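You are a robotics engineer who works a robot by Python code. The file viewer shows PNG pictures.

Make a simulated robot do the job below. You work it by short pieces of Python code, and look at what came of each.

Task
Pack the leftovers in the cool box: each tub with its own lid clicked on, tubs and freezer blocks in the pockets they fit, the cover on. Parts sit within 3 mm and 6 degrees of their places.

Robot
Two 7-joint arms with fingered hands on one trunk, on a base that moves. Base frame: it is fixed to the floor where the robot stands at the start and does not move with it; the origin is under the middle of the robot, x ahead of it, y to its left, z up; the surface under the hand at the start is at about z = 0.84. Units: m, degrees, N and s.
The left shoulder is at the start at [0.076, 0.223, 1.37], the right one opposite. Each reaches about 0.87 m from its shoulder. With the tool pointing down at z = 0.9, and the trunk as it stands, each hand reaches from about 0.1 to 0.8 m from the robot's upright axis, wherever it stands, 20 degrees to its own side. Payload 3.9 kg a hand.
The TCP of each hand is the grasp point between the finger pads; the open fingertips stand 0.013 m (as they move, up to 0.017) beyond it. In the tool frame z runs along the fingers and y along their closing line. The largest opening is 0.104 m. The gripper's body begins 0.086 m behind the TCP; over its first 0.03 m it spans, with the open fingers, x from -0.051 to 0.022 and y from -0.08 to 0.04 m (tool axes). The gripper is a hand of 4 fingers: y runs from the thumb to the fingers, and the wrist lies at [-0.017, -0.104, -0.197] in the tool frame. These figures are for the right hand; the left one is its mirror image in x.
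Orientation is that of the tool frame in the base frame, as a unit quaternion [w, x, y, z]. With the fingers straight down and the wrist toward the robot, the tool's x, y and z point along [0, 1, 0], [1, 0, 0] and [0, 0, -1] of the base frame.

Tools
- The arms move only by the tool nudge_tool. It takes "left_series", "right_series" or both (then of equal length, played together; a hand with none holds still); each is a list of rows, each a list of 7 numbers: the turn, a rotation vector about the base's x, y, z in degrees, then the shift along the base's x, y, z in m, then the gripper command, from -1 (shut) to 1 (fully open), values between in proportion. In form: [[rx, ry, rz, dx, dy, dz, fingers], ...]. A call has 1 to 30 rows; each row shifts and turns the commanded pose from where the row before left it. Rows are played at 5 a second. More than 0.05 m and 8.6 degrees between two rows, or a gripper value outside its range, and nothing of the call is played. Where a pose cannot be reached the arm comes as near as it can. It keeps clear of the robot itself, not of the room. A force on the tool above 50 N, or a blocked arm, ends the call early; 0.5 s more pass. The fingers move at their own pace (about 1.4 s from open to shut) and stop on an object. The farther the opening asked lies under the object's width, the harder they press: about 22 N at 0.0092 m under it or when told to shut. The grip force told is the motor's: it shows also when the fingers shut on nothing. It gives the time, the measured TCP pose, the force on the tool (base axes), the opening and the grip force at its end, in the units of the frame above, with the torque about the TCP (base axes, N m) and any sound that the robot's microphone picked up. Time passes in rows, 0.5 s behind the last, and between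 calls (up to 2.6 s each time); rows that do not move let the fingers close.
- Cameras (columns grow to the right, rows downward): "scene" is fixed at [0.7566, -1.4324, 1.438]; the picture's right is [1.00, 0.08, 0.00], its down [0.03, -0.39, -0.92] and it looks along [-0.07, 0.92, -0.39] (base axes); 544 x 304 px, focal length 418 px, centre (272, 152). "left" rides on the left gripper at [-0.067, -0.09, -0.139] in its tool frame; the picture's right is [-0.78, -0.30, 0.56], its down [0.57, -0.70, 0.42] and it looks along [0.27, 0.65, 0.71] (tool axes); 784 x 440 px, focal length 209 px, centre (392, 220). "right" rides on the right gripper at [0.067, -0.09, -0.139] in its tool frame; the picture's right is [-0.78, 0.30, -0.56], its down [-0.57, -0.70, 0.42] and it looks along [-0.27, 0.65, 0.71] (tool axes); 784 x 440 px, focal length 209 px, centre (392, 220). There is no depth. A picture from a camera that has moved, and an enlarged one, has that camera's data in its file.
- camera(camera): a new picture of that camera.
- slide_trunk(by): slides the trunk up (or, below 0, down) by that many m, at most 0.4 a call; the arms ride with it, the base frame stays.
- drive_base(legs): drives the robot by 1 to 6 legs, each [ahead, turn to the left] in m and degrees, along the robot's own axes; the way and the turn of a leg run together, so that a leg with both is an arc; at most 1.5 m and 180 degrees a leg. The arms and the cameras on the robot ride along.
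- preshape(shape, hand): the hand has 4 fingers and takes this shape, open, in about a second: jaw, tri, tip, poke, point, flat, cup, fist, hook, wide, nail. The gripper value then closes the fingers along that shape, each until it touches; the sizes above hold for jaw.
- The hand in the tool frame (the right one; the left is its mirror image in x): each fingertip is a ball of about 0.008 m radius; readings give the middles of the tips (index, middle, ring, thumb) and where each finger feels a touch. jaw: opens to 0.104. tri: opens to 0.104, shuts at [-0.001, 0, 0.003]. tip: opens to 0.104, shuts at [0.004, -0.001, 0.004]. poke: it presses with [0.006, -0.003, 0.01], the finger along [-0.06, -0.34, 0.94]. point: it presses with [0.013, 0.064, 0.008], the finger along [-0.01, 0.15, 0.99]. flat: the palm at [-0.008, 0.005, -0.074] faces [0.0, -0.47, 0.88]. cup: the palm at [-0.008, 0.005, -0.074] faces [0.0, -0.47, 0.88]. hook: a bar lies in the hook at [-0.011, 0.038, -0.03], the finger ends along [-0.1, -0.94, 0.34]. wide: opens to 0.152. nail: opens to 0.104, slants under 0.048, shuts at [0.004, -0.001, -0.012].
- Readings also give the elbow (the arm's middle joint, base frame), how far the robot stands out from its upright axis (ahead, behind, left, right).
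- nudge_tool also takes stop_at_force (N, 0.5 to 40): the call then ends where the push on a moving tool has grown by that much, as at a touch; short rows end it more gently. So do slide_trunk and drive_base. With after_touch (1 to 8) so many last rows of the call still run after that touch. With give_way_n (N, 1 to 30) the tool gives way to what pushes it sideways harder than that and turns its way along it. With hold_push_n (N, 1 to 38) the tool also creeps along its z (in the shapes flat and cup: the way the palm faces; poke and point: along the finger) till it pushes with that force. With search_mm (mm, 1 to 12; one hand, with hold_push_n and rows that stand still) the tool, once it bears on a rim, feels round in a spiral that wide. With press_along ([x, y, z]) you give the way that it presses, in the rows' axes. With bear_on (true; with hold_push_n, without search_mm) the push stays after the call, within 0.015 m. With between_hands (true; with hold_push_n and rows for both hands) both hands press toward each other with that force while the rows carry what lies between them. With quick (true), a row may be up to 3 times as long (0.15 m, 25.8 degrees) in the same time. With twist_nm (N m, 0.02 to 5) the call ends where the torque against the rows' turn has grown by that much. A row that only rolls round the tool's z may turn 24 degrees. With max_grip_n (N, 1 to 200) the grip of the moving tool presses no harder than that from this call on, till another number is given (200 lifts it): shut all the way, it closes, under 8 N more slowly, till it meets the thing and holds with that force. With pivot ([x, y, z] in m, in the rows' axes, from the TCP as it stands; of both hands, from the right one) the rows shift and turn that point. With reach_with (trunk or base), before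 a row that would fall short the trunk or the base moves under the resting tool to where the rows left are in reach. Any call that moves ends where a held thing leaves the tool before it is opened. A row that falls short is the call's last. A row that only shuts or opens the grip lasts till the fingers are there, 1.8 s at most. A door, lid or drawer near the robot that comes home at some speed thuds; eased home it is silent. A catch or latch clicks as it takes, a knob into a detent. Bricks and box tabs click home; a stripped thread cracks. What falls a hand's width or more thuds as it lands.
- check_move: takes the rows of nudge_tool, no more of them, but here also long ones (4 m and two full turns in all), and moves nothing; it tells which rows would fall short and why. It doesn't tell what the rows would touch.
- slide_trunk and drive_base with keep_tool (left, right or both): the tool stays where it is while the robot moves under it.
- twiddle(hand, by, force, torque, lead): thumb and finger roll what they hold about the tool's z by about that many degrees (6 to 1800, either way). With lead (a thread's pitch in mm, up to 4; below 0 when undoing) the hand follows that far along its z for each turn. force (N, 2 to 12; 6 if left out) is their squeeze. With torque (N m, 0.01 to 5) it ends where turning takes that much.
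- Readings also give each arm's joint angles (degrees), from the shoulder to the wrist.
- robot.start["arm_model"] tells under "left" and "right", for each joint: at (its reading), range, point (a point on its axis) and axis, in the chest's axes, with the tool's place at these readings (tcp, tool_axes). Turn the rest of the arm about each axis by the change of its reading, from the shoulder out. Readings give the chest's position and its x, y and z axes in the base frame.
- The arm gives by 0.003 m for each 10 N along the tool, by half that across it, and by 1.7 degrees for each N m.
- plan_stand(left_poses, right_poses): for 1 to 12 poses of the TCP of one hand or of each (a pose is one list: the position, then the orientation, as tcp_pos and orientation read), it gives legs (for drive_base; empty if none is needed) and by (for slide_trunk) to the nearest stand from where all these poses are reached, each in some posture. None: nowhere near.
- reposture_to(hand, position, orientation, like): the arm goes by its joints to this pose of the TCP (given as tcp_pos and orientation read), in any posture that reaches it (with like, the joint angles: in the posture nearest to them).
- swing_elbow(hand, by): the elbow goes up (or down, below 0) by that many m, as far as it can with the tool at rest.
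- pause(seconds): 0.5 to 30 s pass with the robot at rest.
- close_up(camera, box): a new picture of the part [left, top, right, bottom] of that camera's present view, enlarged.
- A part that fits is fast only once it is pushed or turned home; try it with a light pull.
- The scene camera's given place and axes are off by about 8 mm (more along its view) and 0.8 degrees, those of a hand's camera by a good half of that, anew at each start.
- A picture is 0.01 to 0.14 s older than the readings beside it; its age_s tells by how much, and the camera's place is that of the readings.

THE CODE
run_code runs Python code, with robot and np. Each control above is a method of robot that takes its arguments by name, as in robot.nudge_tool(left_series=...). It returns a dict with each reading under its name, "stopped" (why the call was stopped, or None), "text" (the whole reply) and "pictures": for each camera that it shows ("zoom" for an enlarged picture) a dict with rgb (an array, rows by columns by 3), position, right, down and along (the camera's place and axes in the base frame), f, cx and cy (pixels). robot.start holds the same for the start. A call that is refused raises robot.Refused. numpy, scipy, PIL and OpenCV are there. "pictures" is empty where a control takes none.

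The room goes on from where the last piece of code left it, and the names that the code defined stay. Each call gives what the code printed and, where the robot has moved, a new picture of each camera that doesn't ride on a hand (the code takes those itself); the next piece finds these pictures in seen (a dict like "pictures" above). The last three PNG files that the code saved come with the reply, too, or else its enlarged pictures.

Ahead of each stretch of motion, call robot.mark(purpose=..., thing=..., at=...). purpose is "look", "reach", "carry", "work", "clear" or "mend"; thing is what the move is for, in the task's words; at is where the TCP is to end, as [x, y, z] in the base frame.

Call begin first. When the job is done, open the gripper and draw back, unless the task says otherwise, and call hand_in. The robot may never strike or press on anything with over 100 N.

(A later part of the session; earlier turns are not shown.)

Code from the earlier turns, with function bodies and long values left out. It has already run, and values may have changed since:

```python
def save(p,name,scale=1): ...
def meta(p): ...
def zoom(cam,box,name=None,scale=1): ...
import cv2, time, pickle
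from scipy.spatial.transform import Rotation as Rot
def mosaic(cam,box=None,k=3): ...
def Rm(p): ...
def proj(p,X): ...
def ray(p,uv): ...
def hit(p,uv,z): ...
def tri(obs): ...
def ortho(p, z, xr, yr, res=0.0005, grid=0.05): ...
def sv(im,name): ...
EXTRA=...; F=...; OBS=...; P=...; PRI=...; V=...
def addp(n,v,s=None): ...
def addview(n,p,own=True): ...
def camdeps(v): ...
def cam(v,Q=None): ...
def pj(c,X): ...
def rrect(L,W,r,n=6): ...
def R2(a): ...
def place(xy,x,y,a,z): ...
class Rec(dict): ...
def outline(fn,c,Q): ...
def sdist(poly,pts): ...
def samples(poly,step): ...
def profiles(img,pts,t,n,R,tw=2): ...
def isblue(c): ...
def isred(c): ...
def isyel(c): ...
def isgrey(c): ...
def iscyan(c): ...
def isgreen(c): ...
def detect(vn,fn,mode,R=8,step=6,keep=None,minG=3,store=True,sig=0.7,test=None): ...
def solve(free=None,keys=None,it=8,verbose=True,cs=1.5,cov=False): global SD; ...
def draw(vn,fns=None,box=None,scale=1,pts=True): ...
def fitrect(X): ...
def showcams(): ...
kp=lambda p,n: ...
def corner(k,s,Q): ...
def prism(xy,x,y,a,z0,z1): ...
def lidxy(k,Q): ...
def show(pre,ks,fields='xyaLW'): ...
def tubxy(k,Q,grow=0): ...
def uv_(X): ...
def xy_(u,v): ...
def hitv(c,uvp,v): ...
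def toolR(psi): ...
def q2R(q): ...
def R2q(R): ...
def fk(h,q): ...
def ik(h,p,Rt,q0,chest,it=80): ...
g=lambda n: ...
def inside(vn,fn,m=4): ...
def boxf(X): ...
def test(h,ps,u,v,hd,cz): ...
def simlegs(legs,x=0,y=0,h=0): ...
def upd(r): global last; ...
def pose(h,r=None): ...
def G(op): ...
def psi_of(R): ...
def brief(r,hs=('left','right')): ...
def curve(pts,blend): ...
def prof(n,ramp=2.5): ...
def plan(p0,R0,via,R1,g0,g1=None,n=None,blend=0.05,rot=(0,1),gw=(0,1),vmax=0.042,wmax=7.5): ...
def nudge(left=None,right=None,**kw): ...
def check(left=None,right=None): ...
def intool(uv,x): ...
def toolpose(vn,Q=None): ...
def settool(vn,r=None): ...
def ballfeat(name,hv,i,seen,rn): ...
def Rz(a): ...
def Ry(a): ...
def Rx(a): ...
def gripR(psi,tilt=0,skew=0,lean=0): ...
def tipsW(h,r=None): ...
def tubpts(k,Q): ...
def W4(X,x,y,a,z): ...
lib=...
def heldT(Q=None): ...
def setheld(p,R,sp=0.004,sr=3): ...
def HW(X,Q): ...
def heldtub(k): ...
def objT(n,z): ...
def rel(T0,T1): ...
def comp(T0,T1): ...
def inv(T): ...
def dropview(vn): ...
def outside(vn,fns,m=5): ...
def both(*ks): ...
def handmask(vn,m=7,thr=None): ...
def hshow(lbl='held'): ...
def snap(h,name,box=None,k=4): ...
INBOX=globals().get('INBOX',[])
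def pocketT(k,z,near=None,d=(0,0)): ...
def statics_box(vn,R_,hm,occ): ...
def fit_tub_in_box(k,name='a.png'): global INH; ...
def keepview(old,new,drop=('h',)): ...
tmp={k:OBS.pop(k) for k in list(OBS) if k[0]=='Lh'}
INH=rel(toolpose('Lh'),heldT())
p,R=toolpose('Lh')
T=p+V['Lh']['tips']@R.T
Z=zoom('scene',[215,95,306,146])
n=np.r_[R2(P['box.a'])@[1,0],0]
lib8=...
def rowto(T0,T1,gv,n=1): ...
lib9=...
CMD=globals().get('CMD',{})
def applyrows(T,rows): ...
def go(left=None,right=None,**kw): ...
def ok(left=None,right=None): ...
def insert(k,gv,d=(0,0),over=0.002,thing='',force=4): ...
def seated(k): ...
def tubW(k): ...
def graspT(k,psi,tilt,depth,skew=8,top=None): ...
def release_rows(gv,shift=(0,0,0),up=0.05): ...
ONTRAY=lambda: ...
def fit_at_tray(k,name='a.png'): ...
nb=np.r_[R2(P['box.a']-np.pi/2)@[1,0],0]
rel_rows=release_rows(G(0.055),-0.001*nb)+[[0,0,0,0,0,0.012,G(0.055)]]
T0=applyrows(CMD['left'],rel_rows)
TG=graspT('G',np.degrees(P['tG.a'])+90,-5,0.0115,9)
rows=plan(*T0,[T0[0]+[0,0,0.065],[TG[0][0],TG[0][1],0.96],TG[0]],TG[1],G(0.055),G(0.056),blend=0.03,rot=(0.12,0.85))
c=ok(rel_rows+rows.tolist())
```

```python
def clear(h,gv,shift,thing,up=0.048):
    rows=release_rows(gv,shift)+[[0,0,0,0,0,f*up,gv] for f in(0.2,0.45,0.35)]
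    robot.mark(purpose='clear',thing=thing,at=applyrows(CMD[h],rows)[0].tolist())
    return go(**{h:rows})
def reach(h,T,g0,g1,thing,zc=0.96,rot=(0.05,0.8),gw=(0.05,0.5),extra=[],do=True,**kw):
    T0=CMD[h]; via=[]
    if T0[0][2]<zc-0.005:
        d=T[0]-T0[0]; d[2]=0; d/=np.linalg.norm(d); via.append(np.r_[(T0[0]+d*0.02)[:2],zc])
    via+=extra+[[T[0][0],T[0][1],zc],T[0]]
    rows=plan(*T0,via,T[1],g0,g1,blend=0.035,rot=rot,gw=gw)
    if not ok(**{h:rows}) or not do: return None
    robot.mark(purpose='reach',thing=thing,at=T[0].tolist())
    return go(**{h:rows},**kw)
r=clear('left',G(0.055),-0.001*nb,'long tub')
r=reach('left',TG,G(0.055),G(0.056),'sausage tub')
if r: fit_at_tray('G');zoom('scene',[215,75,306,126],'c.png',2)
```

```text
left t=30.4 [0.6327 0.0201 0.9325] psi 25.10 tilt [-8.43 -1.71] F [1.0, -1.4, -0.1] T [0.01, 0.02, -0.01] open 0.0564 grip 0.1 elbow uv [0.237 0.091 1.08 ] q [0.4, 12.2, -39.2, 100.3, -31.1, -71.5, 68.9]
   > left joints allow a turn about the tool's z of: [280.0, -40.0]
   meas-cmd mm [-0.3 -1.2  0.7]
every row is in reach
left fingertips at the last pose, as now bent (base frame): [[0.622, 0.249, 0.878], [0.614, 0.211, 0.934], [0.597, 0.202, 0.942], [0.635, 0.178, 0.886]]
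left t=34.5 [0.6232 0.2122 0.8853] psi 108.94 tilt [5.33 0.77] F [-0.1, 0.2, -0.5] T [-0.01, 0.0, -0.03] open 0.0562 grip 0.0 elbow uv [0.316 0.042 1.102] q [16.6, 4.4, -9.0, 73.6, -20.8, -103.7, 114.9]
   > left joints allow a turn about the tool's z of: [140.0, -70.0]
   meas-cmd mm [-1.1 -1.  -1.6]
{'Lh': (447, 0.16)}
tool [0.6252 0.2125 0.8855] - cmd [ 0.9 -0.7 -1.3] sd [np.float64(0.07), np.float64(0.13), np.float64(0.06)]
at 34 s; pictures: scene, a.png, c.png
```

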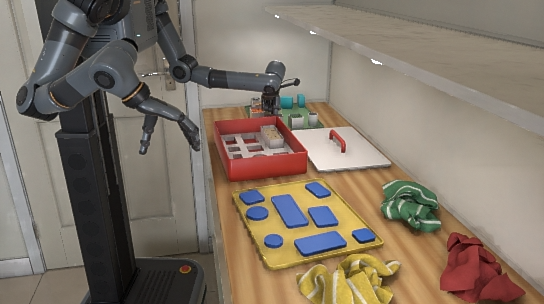

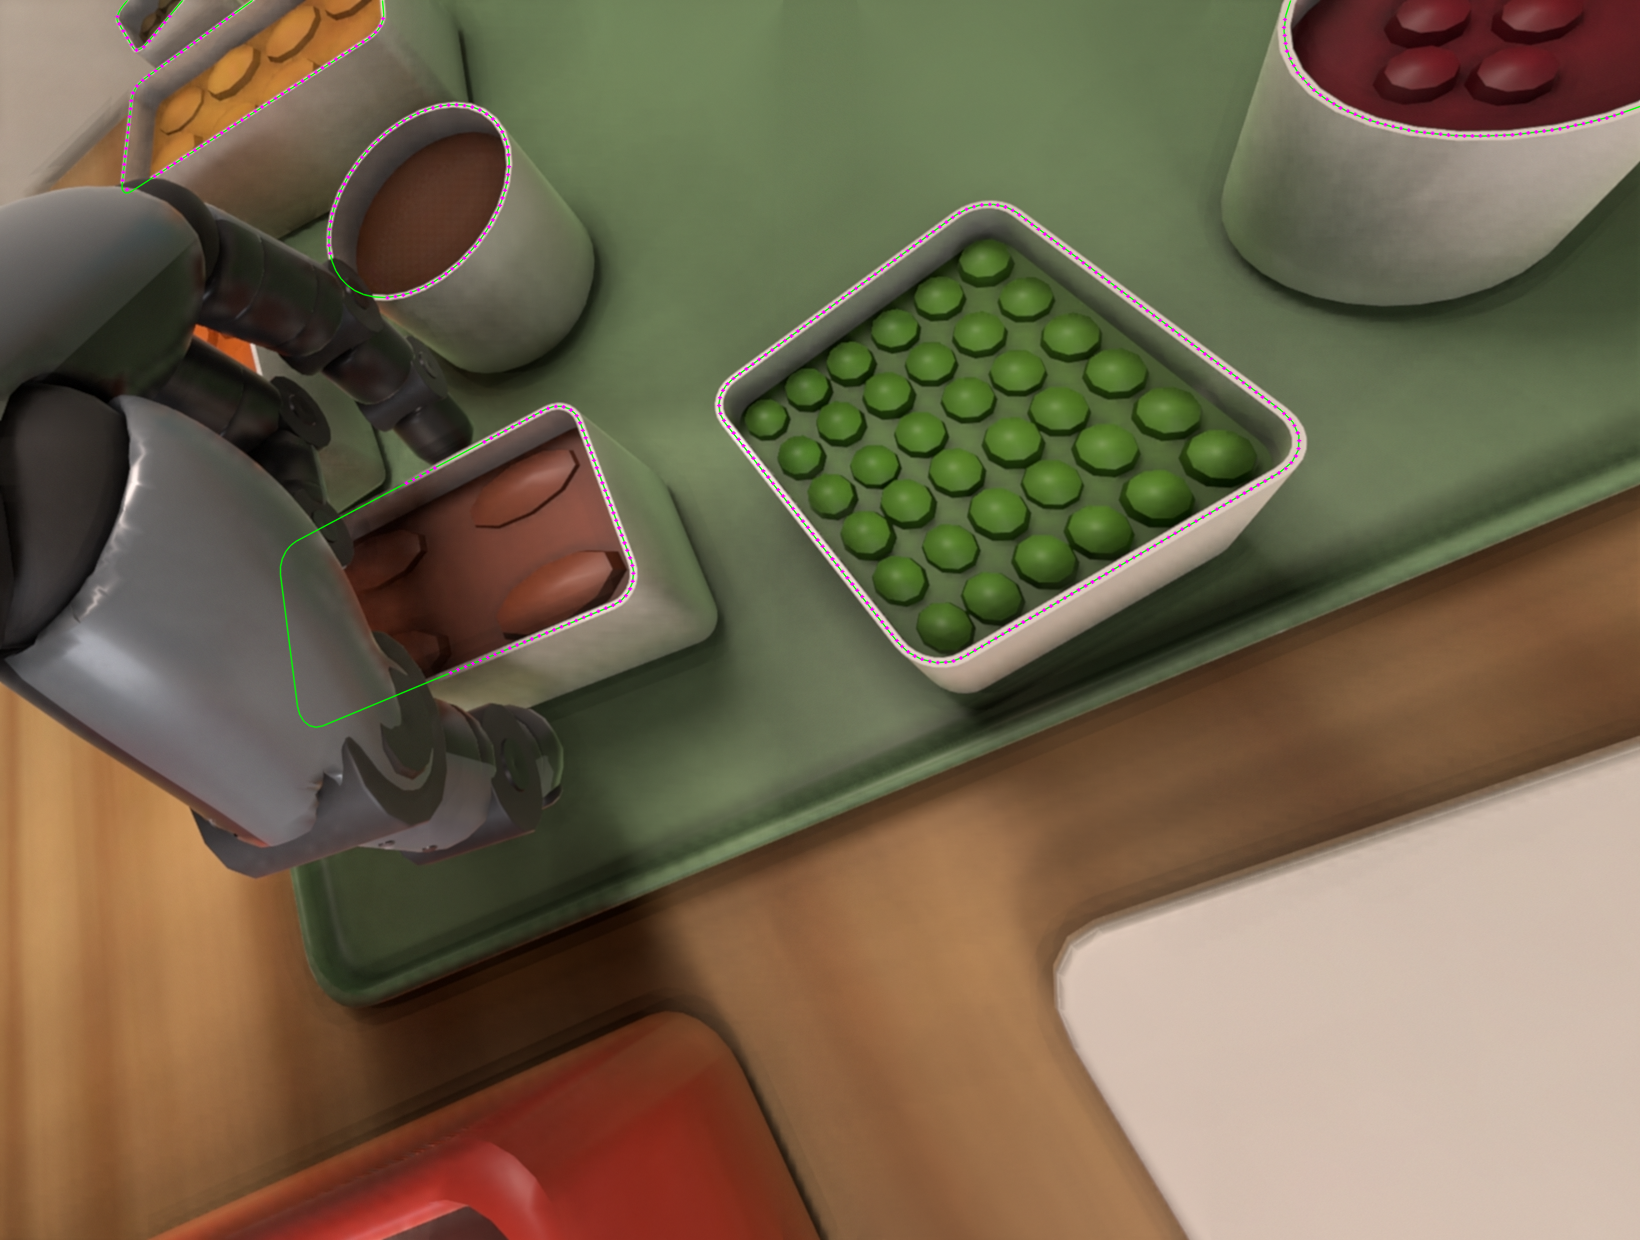

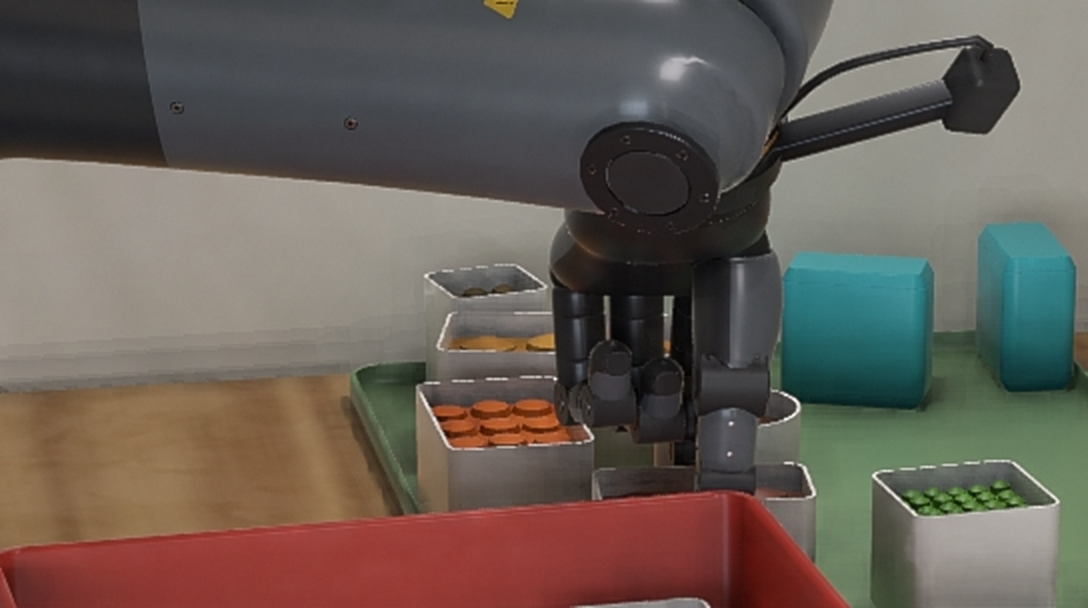

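```python
def recal(new,cam_='Lh'):
    keepview(cam_,new);tmp={k:OBS.pop(k) for k in list(OBS) if k[0] in('Lh','Rh','Sh')};solve(verbose=False);OBS.update(tmp)
    solve(free=lambda k:k.startswith((cam_,'h.')),verbose=False);showcams();print({k:round(P[k],4) for k in('ins.z','gtray.z','ytray.z','tub.h','box.zt')})
dz=P['flo.z']-P['ins.z']
EXTRA['tubh']=lambda Q:np.array([(Q[f't{k}.h']-Q['tub.h'])/0.0003 for k in 'ABCDEFGH'])
recal('L8');P['flo.z']=P['ins.z']+dz
p,R=toolpose('Lh');T=p+V['Lh']['tips']@R.T;print('tips in tub',((T-objT('tG',P['gtray.z'])[0])@objT('tG',0)[1]*1000).round(1))
M=mosaic('left',[150,0,480,200],4);sv(M['rgb'],'a.png');ML8b=M
ZB=zoom('scene',[275,88,315,114],'c.png',2)
```

```text
scene [-4.7778 -2.5284  8.5027] [-0.1129 -0.0971 -0.1409] sd [0 0 0] [0. 0. 0.]
left [-0.1307 -2.6618  7.0515] [-0.3556 -0.0492  0.0832] sd [0 0 0] [0. 0. 0.]
right [-1.6583  2.1126  1.0627] [ 0.1315 -0.0165 -0.257 ] sd [0 0 0] [0. 0. 0.]
{'ins.z': np.float64(0.8612), 'gtray.z': np.float64(0.8453), 'ytray.z': np.float64(0.8453), 'tub.h': np.float64(0.0498), 'box.zt': np.float64(0.918)}
tips in tub [[  1.   36.7  32.3]
 [-13.8   1.3  86.4]
 [-31.3  -6.   95.2]
 [  1.9 -35.   40.8]]
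at 34 s; pictures: a.png, c.png
```

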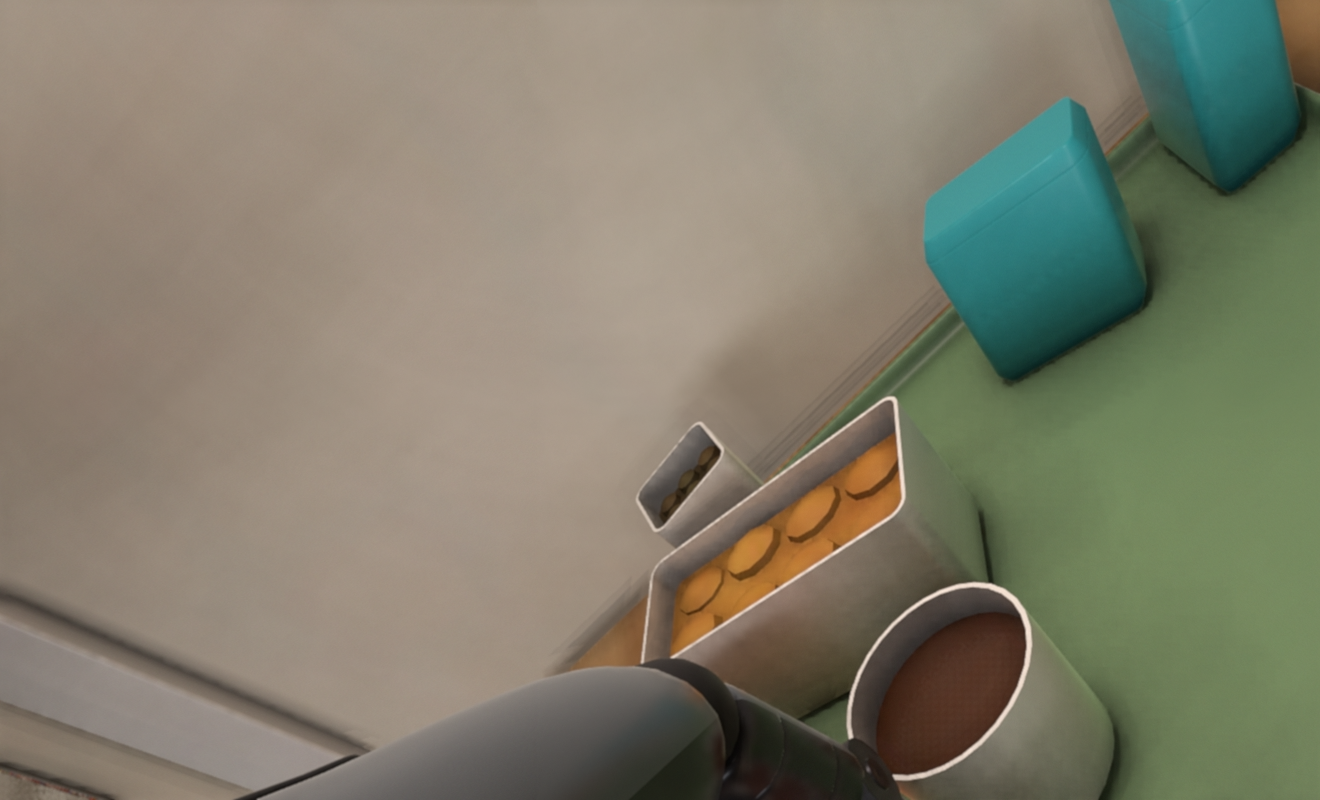

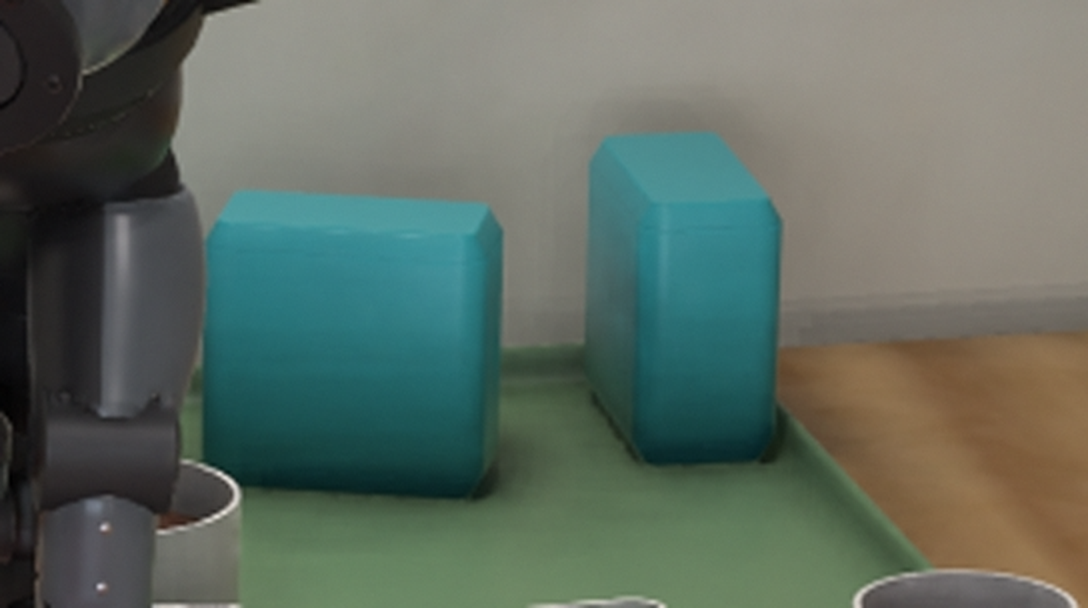

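```python
addview('L8b',ML8b)
for a in 'tr':
    for i in range(3): P[f'L8b.{a}{i}']=P[f'L8.{a}{i}'];PRI[f'L8b.{a}{i}']=(P[f'L8.{a}{i}'],0)
ZB['cam']='scene';addview('SB',ZB)
addp('bl.L',0.0582,0.001);addp('bl.W',0.0303,0.001);addp('bl.h',0.060,0.004);addp('bl.r',0.006,0.002);addp('bl.c',0.003,0.001);addp('bl.hc',0.005,0.001)
def blpts(Q):
    o=rrect(Q['bl.L'],Q['bl.W'],Q['bl.r']);i=rrect(Q['bl.L']-2*Q['bl.c'],Q['bl.W']-2*Q['bl.c'],max(Q['bl.r']-Q['bl.c'],0.0005))
    return np.vstack([place(i,0,0,0,0),place(o,0,0,0,Q['bl.hc']),place(o,0,0,0,Q['bl.h']-Q['bl.hc']),place(i,0,0,0,Q['bl.h'])])
for k,(x,y,a) in(('I',(0.671,0.468,-5)),('J',(0.736,0.508,100))):
    addp(f't{k}.x',x);addp(f't{k}.y',y);addp(f't{k}.a',np.radians(a))
    F['s'+k]=lambda Q,k=k:(W4(blpts(Q),Q[f't{k}.x'],Q[f't{k}.y'],Q[f't{k}.a'],Q['gtray.z']),True)
for R_ in(25,10,4):
    for v in('L8b','SB','L3'):
        for k in 'IJ': detect(v,'s'+k,'cyan',R=R_ if v=='L8b' else min(R_,10),step=5,minG=2,sig=1)
    solve(free=lambda k:k.startswith(('bl.','tI','tJ')),cs=R_/2.5)
show('t','IJ','xya');print({k:round(P[k],4) for k in P if k.startswith('bl.')},uv_([np.r_[g('tI'),0],np.r_[g('tJ'),0]]))
sv(draw('L8b',['sI','sJ'],box=[850,0,1320,420],scale=2),'b.png')
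def grab(h,T,w,thing,under=0.0095,force=20):
    cur=toolpose('Lh' if h=='left' else 'Rh'); d=T[0]-cur[0]; print('correction mm',(d*1000).round(1))
    gv=G(w-under); rows=[[0,0,0,*d,G(w+0.008)],[0,0,0,0,0,0,gv],[0,0,0,0,0,0,gv]]
    robot.mark(purpose='reach',thing=thing,at=T[0].tolist()); go(**{h:rows},max_grip_n=force); return gv
def fit_held_tray(k,name=None):
    global INH
    snap('left','Lh',[280,120,690,430]); hm=handmask('Lh'); heldtub(k); setheld(*objT('t'+k,P['gtray.z']))
    for R_ in(14,4):
        for j in ONTRAY():
            if j!=k: detect('Lh','t'+j,'rim',R=R_,step=8,keep=hm)
        solve(free=lambda k:k.startswith('Lh'),cs=R_/2.5,verbose=False)
    if k in 'EF': PRI['h.a']=(P['h.a'],0)
    for R_ in(16,6,3):
        detect('Lh','hr','rim',R=R_,step=6,keep=hm)
        if R_<10: detect('Lh','hs','any',R=R_,step=6,keep=hm,sig=1.2)
        solve(free=lambda k:k.startswith(('Lh','h.')),cs=R_/2.5,verbose=R_==3)
    hshow();INH=rel(toolpose('Lh'),heldT());print('in hand',INH[0])
    if name: sv(draw('Lh'),name)
def carry_rows(k,gv,d=(0,0),hover=0.009,zb=0.94,near=None,extra=[],rot=(0.15,0.8)):
    T0=CMD['left'];T1=comp(pocketT(k,P['ins.z']+hover,near if near is not None else P['h.a'],d),inv(INH))
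    zc=zb+(T1[0][2]-P['ins.z']-hover)
    return plan(*T0,[[T0[0][0],T0[0][1],zc]]+[[*e,zc] for e in extra]+[[T1[0][0],T1[0][1],zc],T1[0]],T1[1],gv,blend=0.03,rot=rot,vmax=0.037),T1
gv=grab('left',graspT('G',np.degrees(P['tG.a'])+90,-5,0.0115,9),tubW('G'),'sausage tub')
fit_held_tray('G','a.png')
rows,T1=carry_rows('G',gv,near=P['h.a']-np.radians(80));print(len(rows),T1[0],psi_of(T1[1]));c=ok(rows)
```

```text
{'L8b': (193, 0.61), 'SB': (184, 0.56), 'L3': (77, 0.51)}
{'L8b': (200, 0.39), 'SB': (183, 0.31), 'L3': (76, 0.32)}
{'L8b': (195, 0.2), 'SB': (173, 0.16), 'L3': (70, 0.23)}
tI x=669.8 y=477.0 a=-6.8
tJ x=735.3 y=516.3 a=103.5
{'bl.L': np.float64(0.0576), 'bl.W': np.float64(0.0295), 'bl.h': np.float64(0.0549), 'bl.r': np.float64(0.0059), 'bl.c': np.float64(0.0029), 'bl.hc': np.float64(0.0052)} [[0.7738 0.278  0.    ]
 [0.8476 0.2981 0.    ]]
correction mm [-0.8  0.6  1.4]
left t=37.0 [0.6235 0.2133 0.8873] psi 109.05 tilt [5.35 0.67] F [0.5, 0.5, 0.7] T [0.01, -0.01, -0.01] open 0.035 grip 9.2 elbow uv [0.313 0.043 1.1  ] q [16.4, 4.5, -9.0, 74.1, -20.8, -103.8, 114.6]
   > left_mean force: [-0.05, -0.23, 0.43]
   > left_touch: [[-0.0081, 0.0181, 0.0032], -, -, [-0.001, -0.021, 0.0035]]
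   > right_mean force: [0.02, -0.03, 0.15]
   > left joints allow a turn about the tool's z of: [140.0, -80.0]
   meas-cmd mm [-0.  -0.5 -1. ]
{'Lh': (600, 0.11)}
held [628.1 213.5 845.2] yaw 8.45 roll -0.01 pitch 0.03 sd [0.13 0.14 0.24 0.13 0.13 0.14]
in hand [-0.0043  0.0026  0.0418]
19 [0.4815 0.0097 0.9121] 29.560677064004793
every row is in reach
left fingertips at the last pose, as now bent (base frame): [[0.505, 0.013, 0.905], [0.479, 0.02, 0.968], [0.469, 0.036, 0.975], [0.458, -0.004, 0.91]]
at 37 s; pictures: scene, b.png, a.png
```

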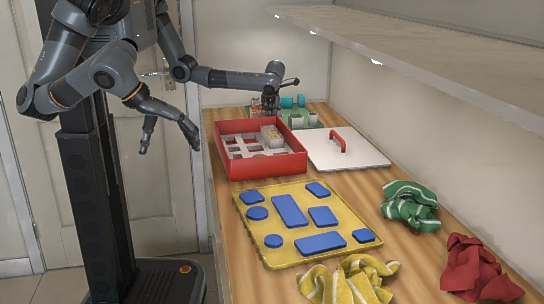

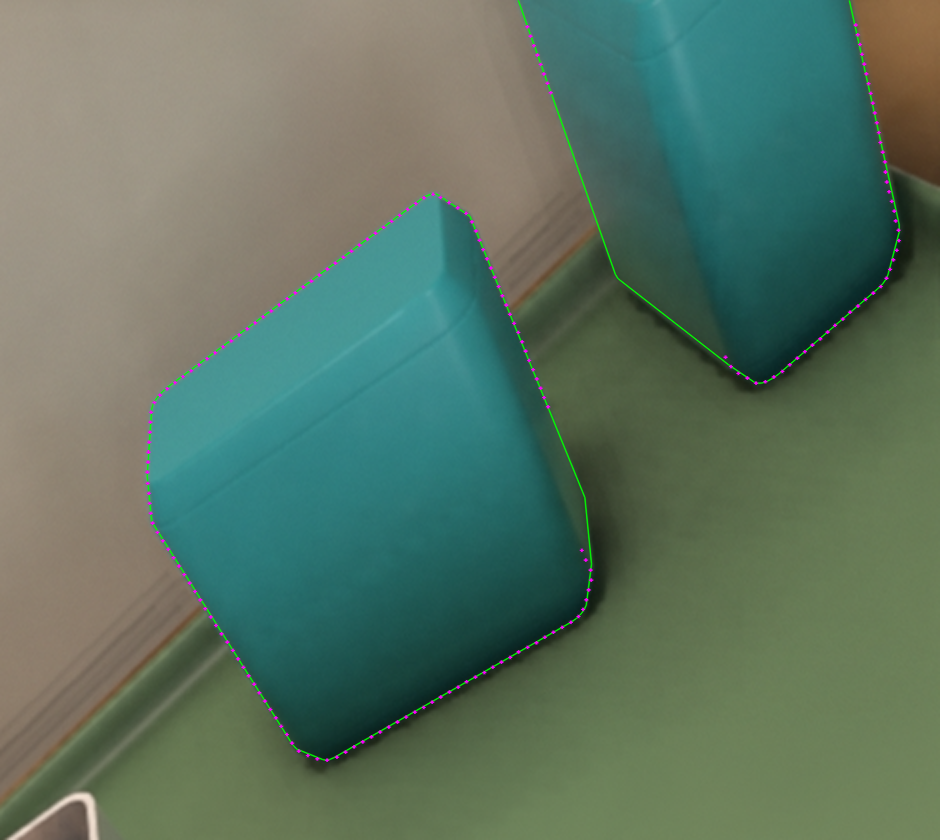

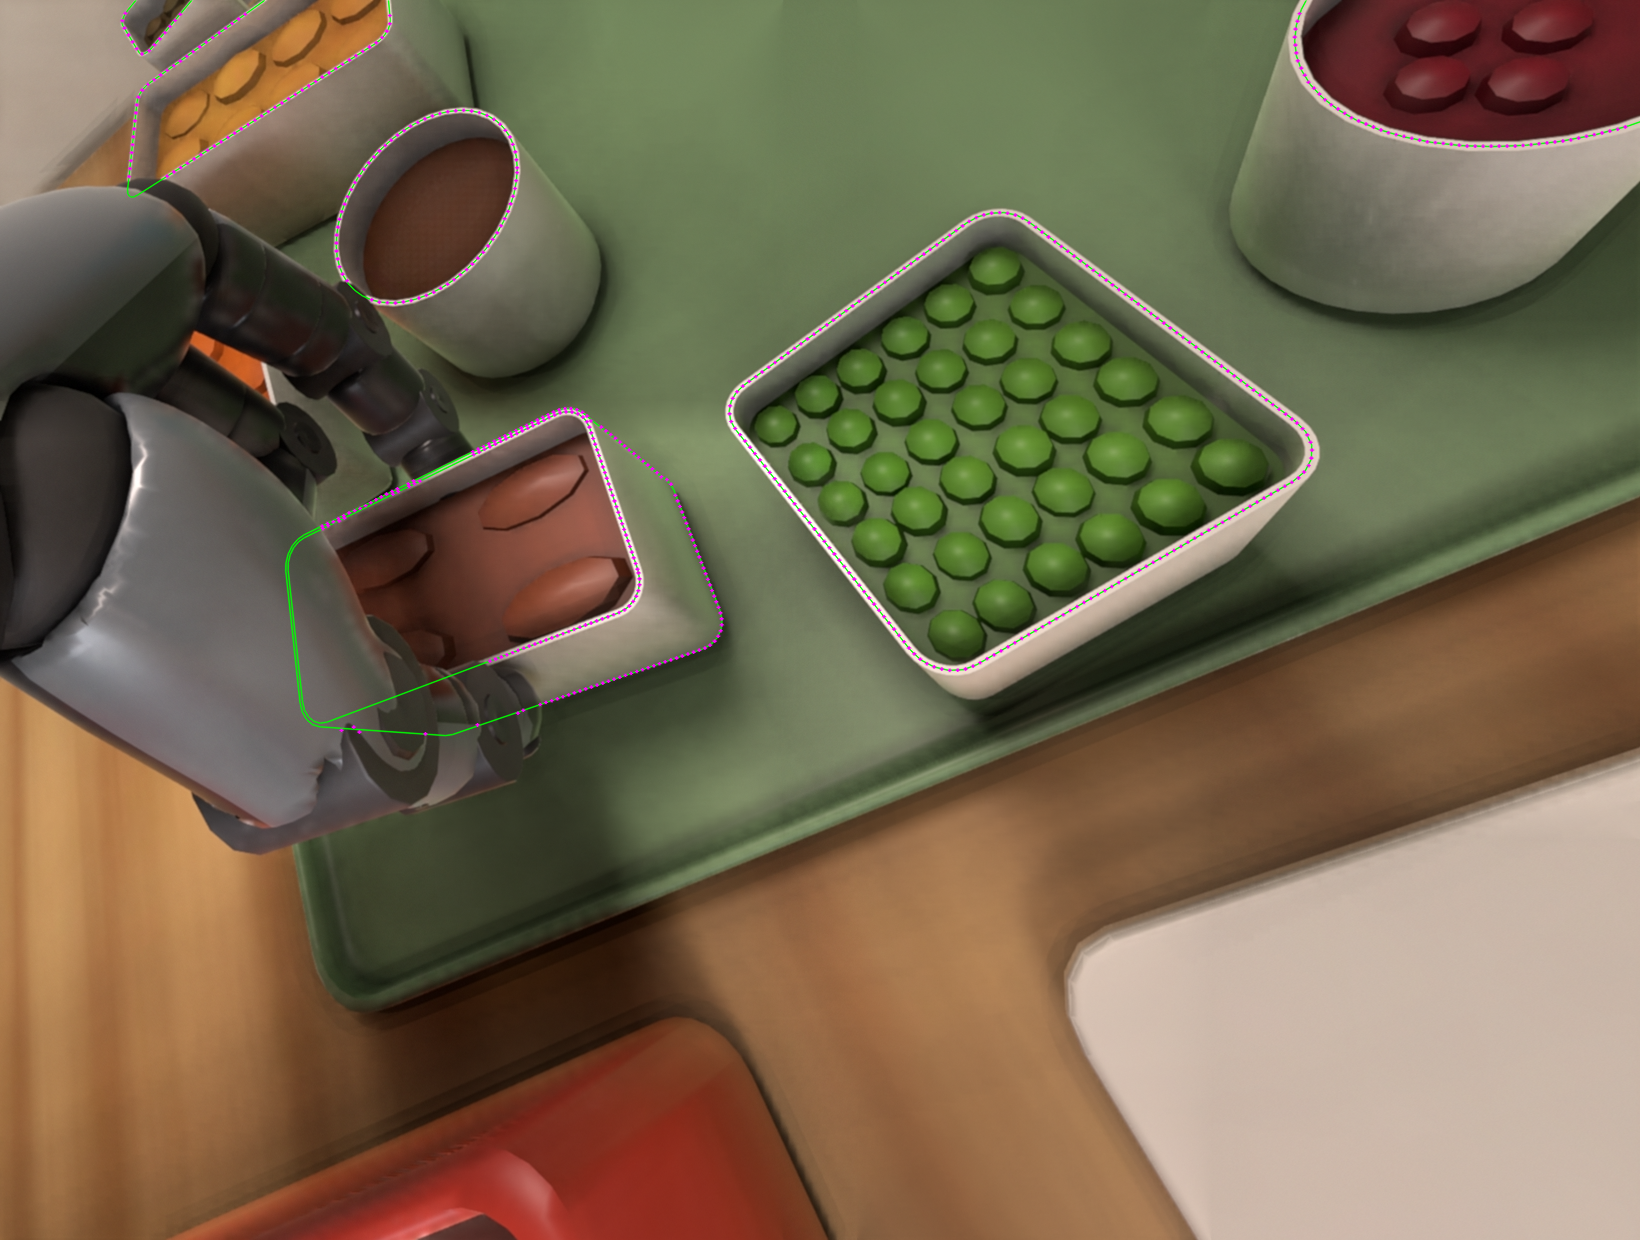

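```python
robot.mark(purpose='carry',thing='sausage tub',at=T1[0].tolist())
r=go(rows);fit_tub_in_box('G');zoom('scene',[195,95,286,146],'c.png',2);
```

```text
left t=41.2 [0.4821 0.0095 0.909 ] psi 29.56 tilt [5.38 0.58] F [0.6, 0.2, -0.8] T [0.0, -0.01, 0.01] open 0.0354 grip 11.7 elbow uv [0.172 0.152 1.094] q [-12.2, 22.7, -50.2, 118.0, -25.8, -86.1, 76.9]
   > left_touch: [[-0.0077, 0.0178, 0.0049], -, -, [-0.0017, -0.0213, 0.0029]]
   > left joints allow a turn about the tool's z of: [340.0, -60.0]
   meas-cmd mm [ 0.6 -0.2 -3.1]
{'Lh': (652, 0.15)}
held [482.5   6.1 867.5] yaw -70.24 roll -0.59 pitch -0.23 sd [0.14 0.14 0.23 0.16 0.12 0.23]
in hand [-0.0048  0.0022  0.0421] tool [0.4818 0.0108 0.9097] off pocket (depth,side) mm [0.3 0.3] above insert 6.3
at 41 s; pictures: scene, a.png, c.png
```

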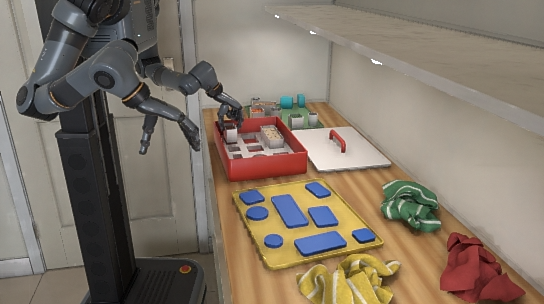

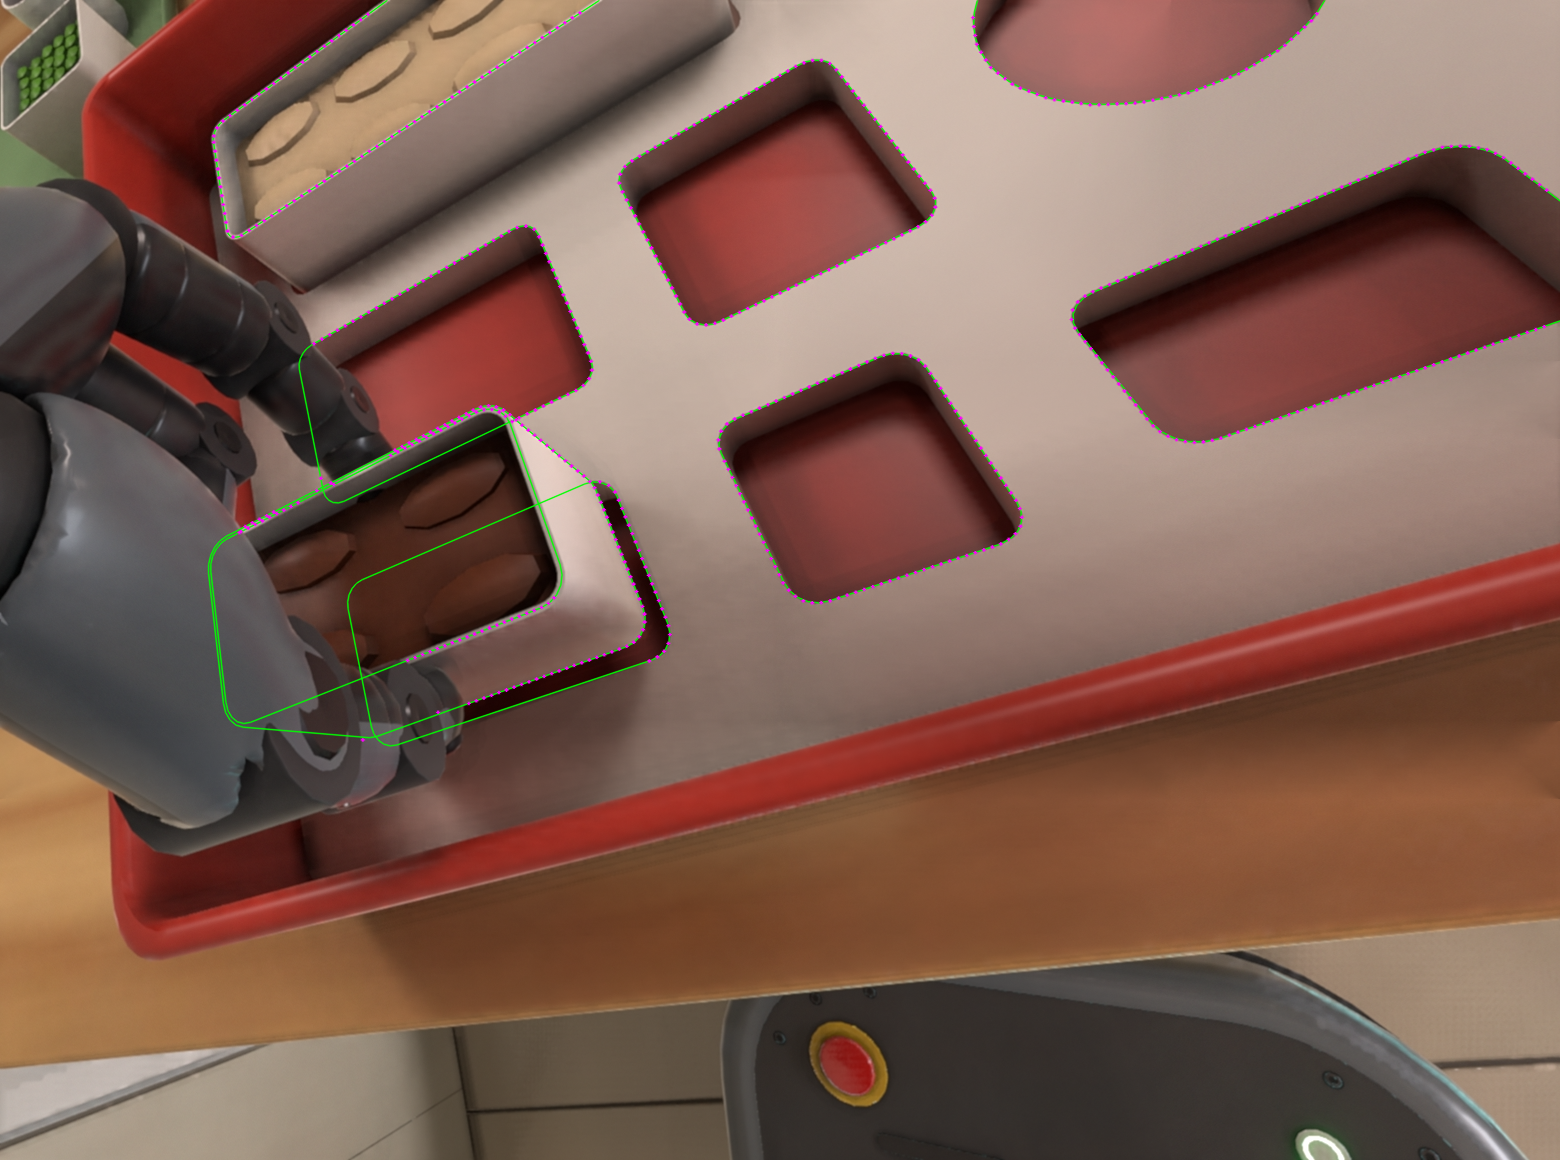

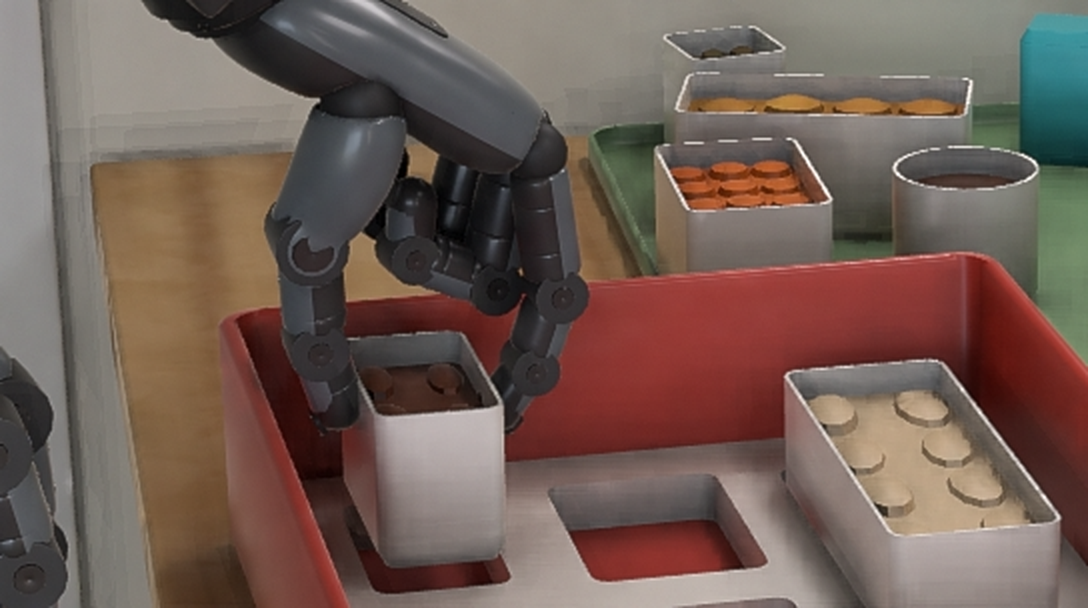

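```python
def seat_and_check(k,gv,thing,d=(0,0),name='b.png'):
    r=insert(k,gv,d,thing=thing); fit_tub_in_box(k,name) if k not in 'IJ' else fit_block_in_box(k,name)
    good=abs(P['h.z']-P['flo.z'])<0.0012; print('SEATED' if good else 'NOT SEATED',round((P['h.z']-P['flo.z'])*1000,1))
    if good: dropview('Lh');seated(k)
    return good
if seat_and_check('G',gv,'sausage tub'):
    r=clear('left',G(0.044),0.0005*nb,'sausage tub')
    TC=graspT('C',np.degrees(P['tC.a'])-90,0,0.012,8)
    r=reach('left',TC,G(0.044),G(0.064),'carrot tub',zc=0.95)
    if r:
        fit_at_tray('C');zoom('scene',[215,75,306,126],'c.png',2)
        p,R=toolpose('Lh');T=p+V['Lh']['tips']@R.T;print('tips in tub',((T-objT('tC',P['gtray.z'])[0])@objT('tC',0)[1]*1000).round(1))
```

```text
left t=42.9 [0.4817 0.0098 0.8864] psi 28.79 tilt [4.67 0.7 ] F [0.7, 0.3, -0.7] T [0.0, 0.0, -0.02] open 0.0358 grip 11.1 elbow uv [0.176 0.156 1.097] q [-11.9, 23.5, -51.4, 114.3, -26.4, -82.5, 79.4]
   > left_touch: [[-0.0084, 0.0179, 0.0042], -, -, [-0.0009, -0.021, 0.0035]]
   > left joints allow a turn about the tool's z of: [340.0, -60.0]
   meas-cmd mm [ 0.7  0.9 -1.9]
{'Lh': (550, 0.22)}
held [479.1   1.2 848.3] yaw -71.59 roll -3.17 pitch -1.13 sd [0.24 0.18 0.3  0.14 0.24 0.15]
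in hand [-0.0066 -0.0023  0.0393] tool [0.481  0.0092 0.8874] off pocket (depth,side) mm [-4.4 -3.3] above insert -12.9
NOT SEATED 2.7
at 43 s; pictures: scene, b.png
```

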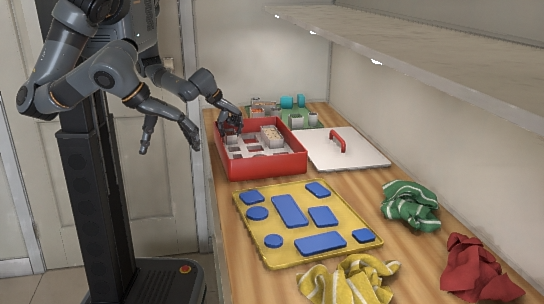

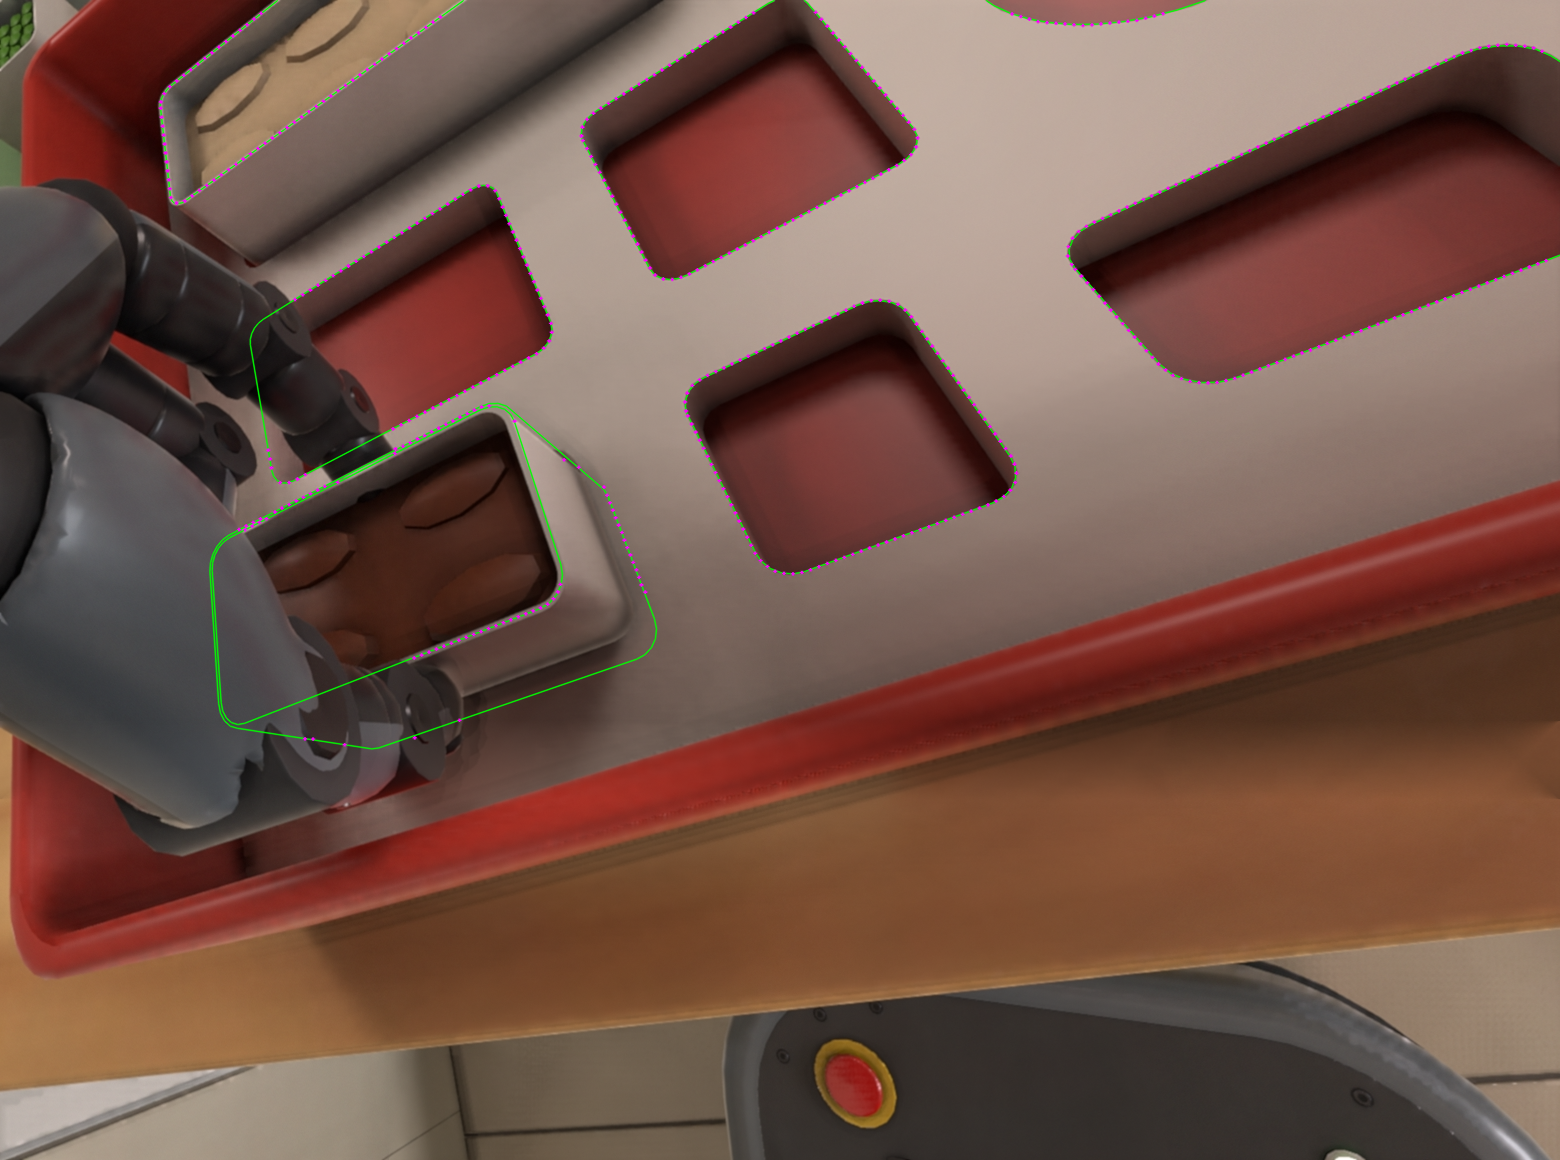

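```python
lib=lib.replace("""    elif mode=='rim':
""","""    elif mode=='up': sc=g[...,1:].mean(-1)*isgrey(np.roll(pr,-4,1))
    elif mode=='rim':
""");exec(lib)
lib10=r'''
def heldtub(k):
    F['hr']=lambda Q:(HW(place(tubxy(k,Q),0,0,0,Q['tub.h']),Q),False)
    F['hro']=lambda Q:(HW(place(tubxy(k,Q,Q['tub.t']/2),0,0,0,Q['tub.h']),Q),False)
    F['hi']=lambda Q:(HW(place(tubxy(k,Q,-Q['tub.t']/2),0,0,0,Q['tub.h']),Q),False)
    F['hs']=lambda Q:(HW(tubpts(k,Q),Q),True)
def scenesnap(X,w=70):
    c=cam('S0'); u=(pj(c,X)-[c['cx'],c['cy']])/6+[272,152]
    z=zoom('scene',[u[0]-w/2,u[1]-w/2*304/544,u[0]+w/2,u[1]+w/2*304/544])
    z=dict(z,cam='scene',rgb=cv2.resize(np.asarray(z['rgb']).astype(np.uint8),None,fx=2,fy=2,interpolation=cv2.INTER_CUBIC),f=z['f']*2,cx=z['cx']*2,cy=z['cy']*2)
    dropview('Sh');addview('Sh',z)
def fit_tub_in_box(k,name='a.png',seat=False):
    global INH
    snap('left','Lh',[300,120,690,410]);setheld(*comp(toolpose('Lh'),INH));hm=handmask('Lh')
    for R_ in(14,4):
        statics_box('Lh',R_,hm,['hs']); solve(free=lambda k:k.startswith('Lh'),cs=R_/2.5,verbose=False)
    setheld(*comp(toolpose('Lh'),INH),*((0.001,0.7) if seat else (0.003,2)))
    if k in 'EF': PRI['h.a']=(P['h.a'],0)
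    scenesnap(heldT()[0]+[0,0,0.035])
    for R_ in(12,5,3):
        detect('Lh','hr','rim',R=R_,step=6,keep=hm)
        if R_<10:
            detect('Lh','hi','up',R=R_,step=6,keep=hm,sig=1.0)
            if not seat: detect('Lh','hs','any',R=R_,step=8,keep=hm,sig=1.2,minG=2)
            detect('Sh','hr','ridge',R=4,step=5,sig=1.5,minG=5)
        solve(free=lambda k:k.startswith(('Lh','h.')),cs=R_/2.5,verbose=R_==3)
    hshow();INH=rel(toolpose('Lh'),heldT()); e=(heldT()[0][:2]-g('p'+k))@R2(P['box.a']-np.pi/2)
    print('in hand',INH[0],'tool',toolpose('Lh')[0],'off pocket (depth,side) mm',(e*1000).round(1),'above insert %.1f'%((P['h.z']-P['ins.z'])*1000))
    a=draw('Lh',['hr','hi','hs'],box=[0,100,1090,900]); sv(np.vstack([a[:,:1088],draw('Sh',['hr'])]),name); dropview('Sh')
def seat_and_check(k,gv,thing,d=(0,0),name='b.png',move=True):
    if move: r=insert(k,gv,d,thing=thing)
    fit_tub_in_box(k,name,True) if k not in 'IJ' else fit_block_in_box(k,name,True)
    good=abs(P['h.z']-P['flo.z'])<0.0012; print('SEATED' if good else 'NOT SEATED',round((P['h.z']-P['flo.z'])*1000,1))
    if good: dropview('Lh');seated(k)
    return good
'''
exec(lib10);heldtub('G')
INH=(np.array([-0.0048,0.0022,0.0421]),toolpose('Lh')[1].T@Rz(-71))
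seat_and_check('G',gv,'sausage tub',move=False)
```

```text
{'Lh': (616, 0.17), 'Sh': (49, 0.23)}
held [482.1   5.  845.1] yaw -70.97 roll 0.18 pitch 0.03 sd [0.37 0.28 0.26 0.2  0.27 0.37]
in hand [-0.0047  0.0025  0.0421] tool [0.481  0.0092 0.8874] off pocket (depth,side) mm [-0.4 -0.6] above insert -16.1
SEATED -0.6
at 43 s; pictures: b.png
```

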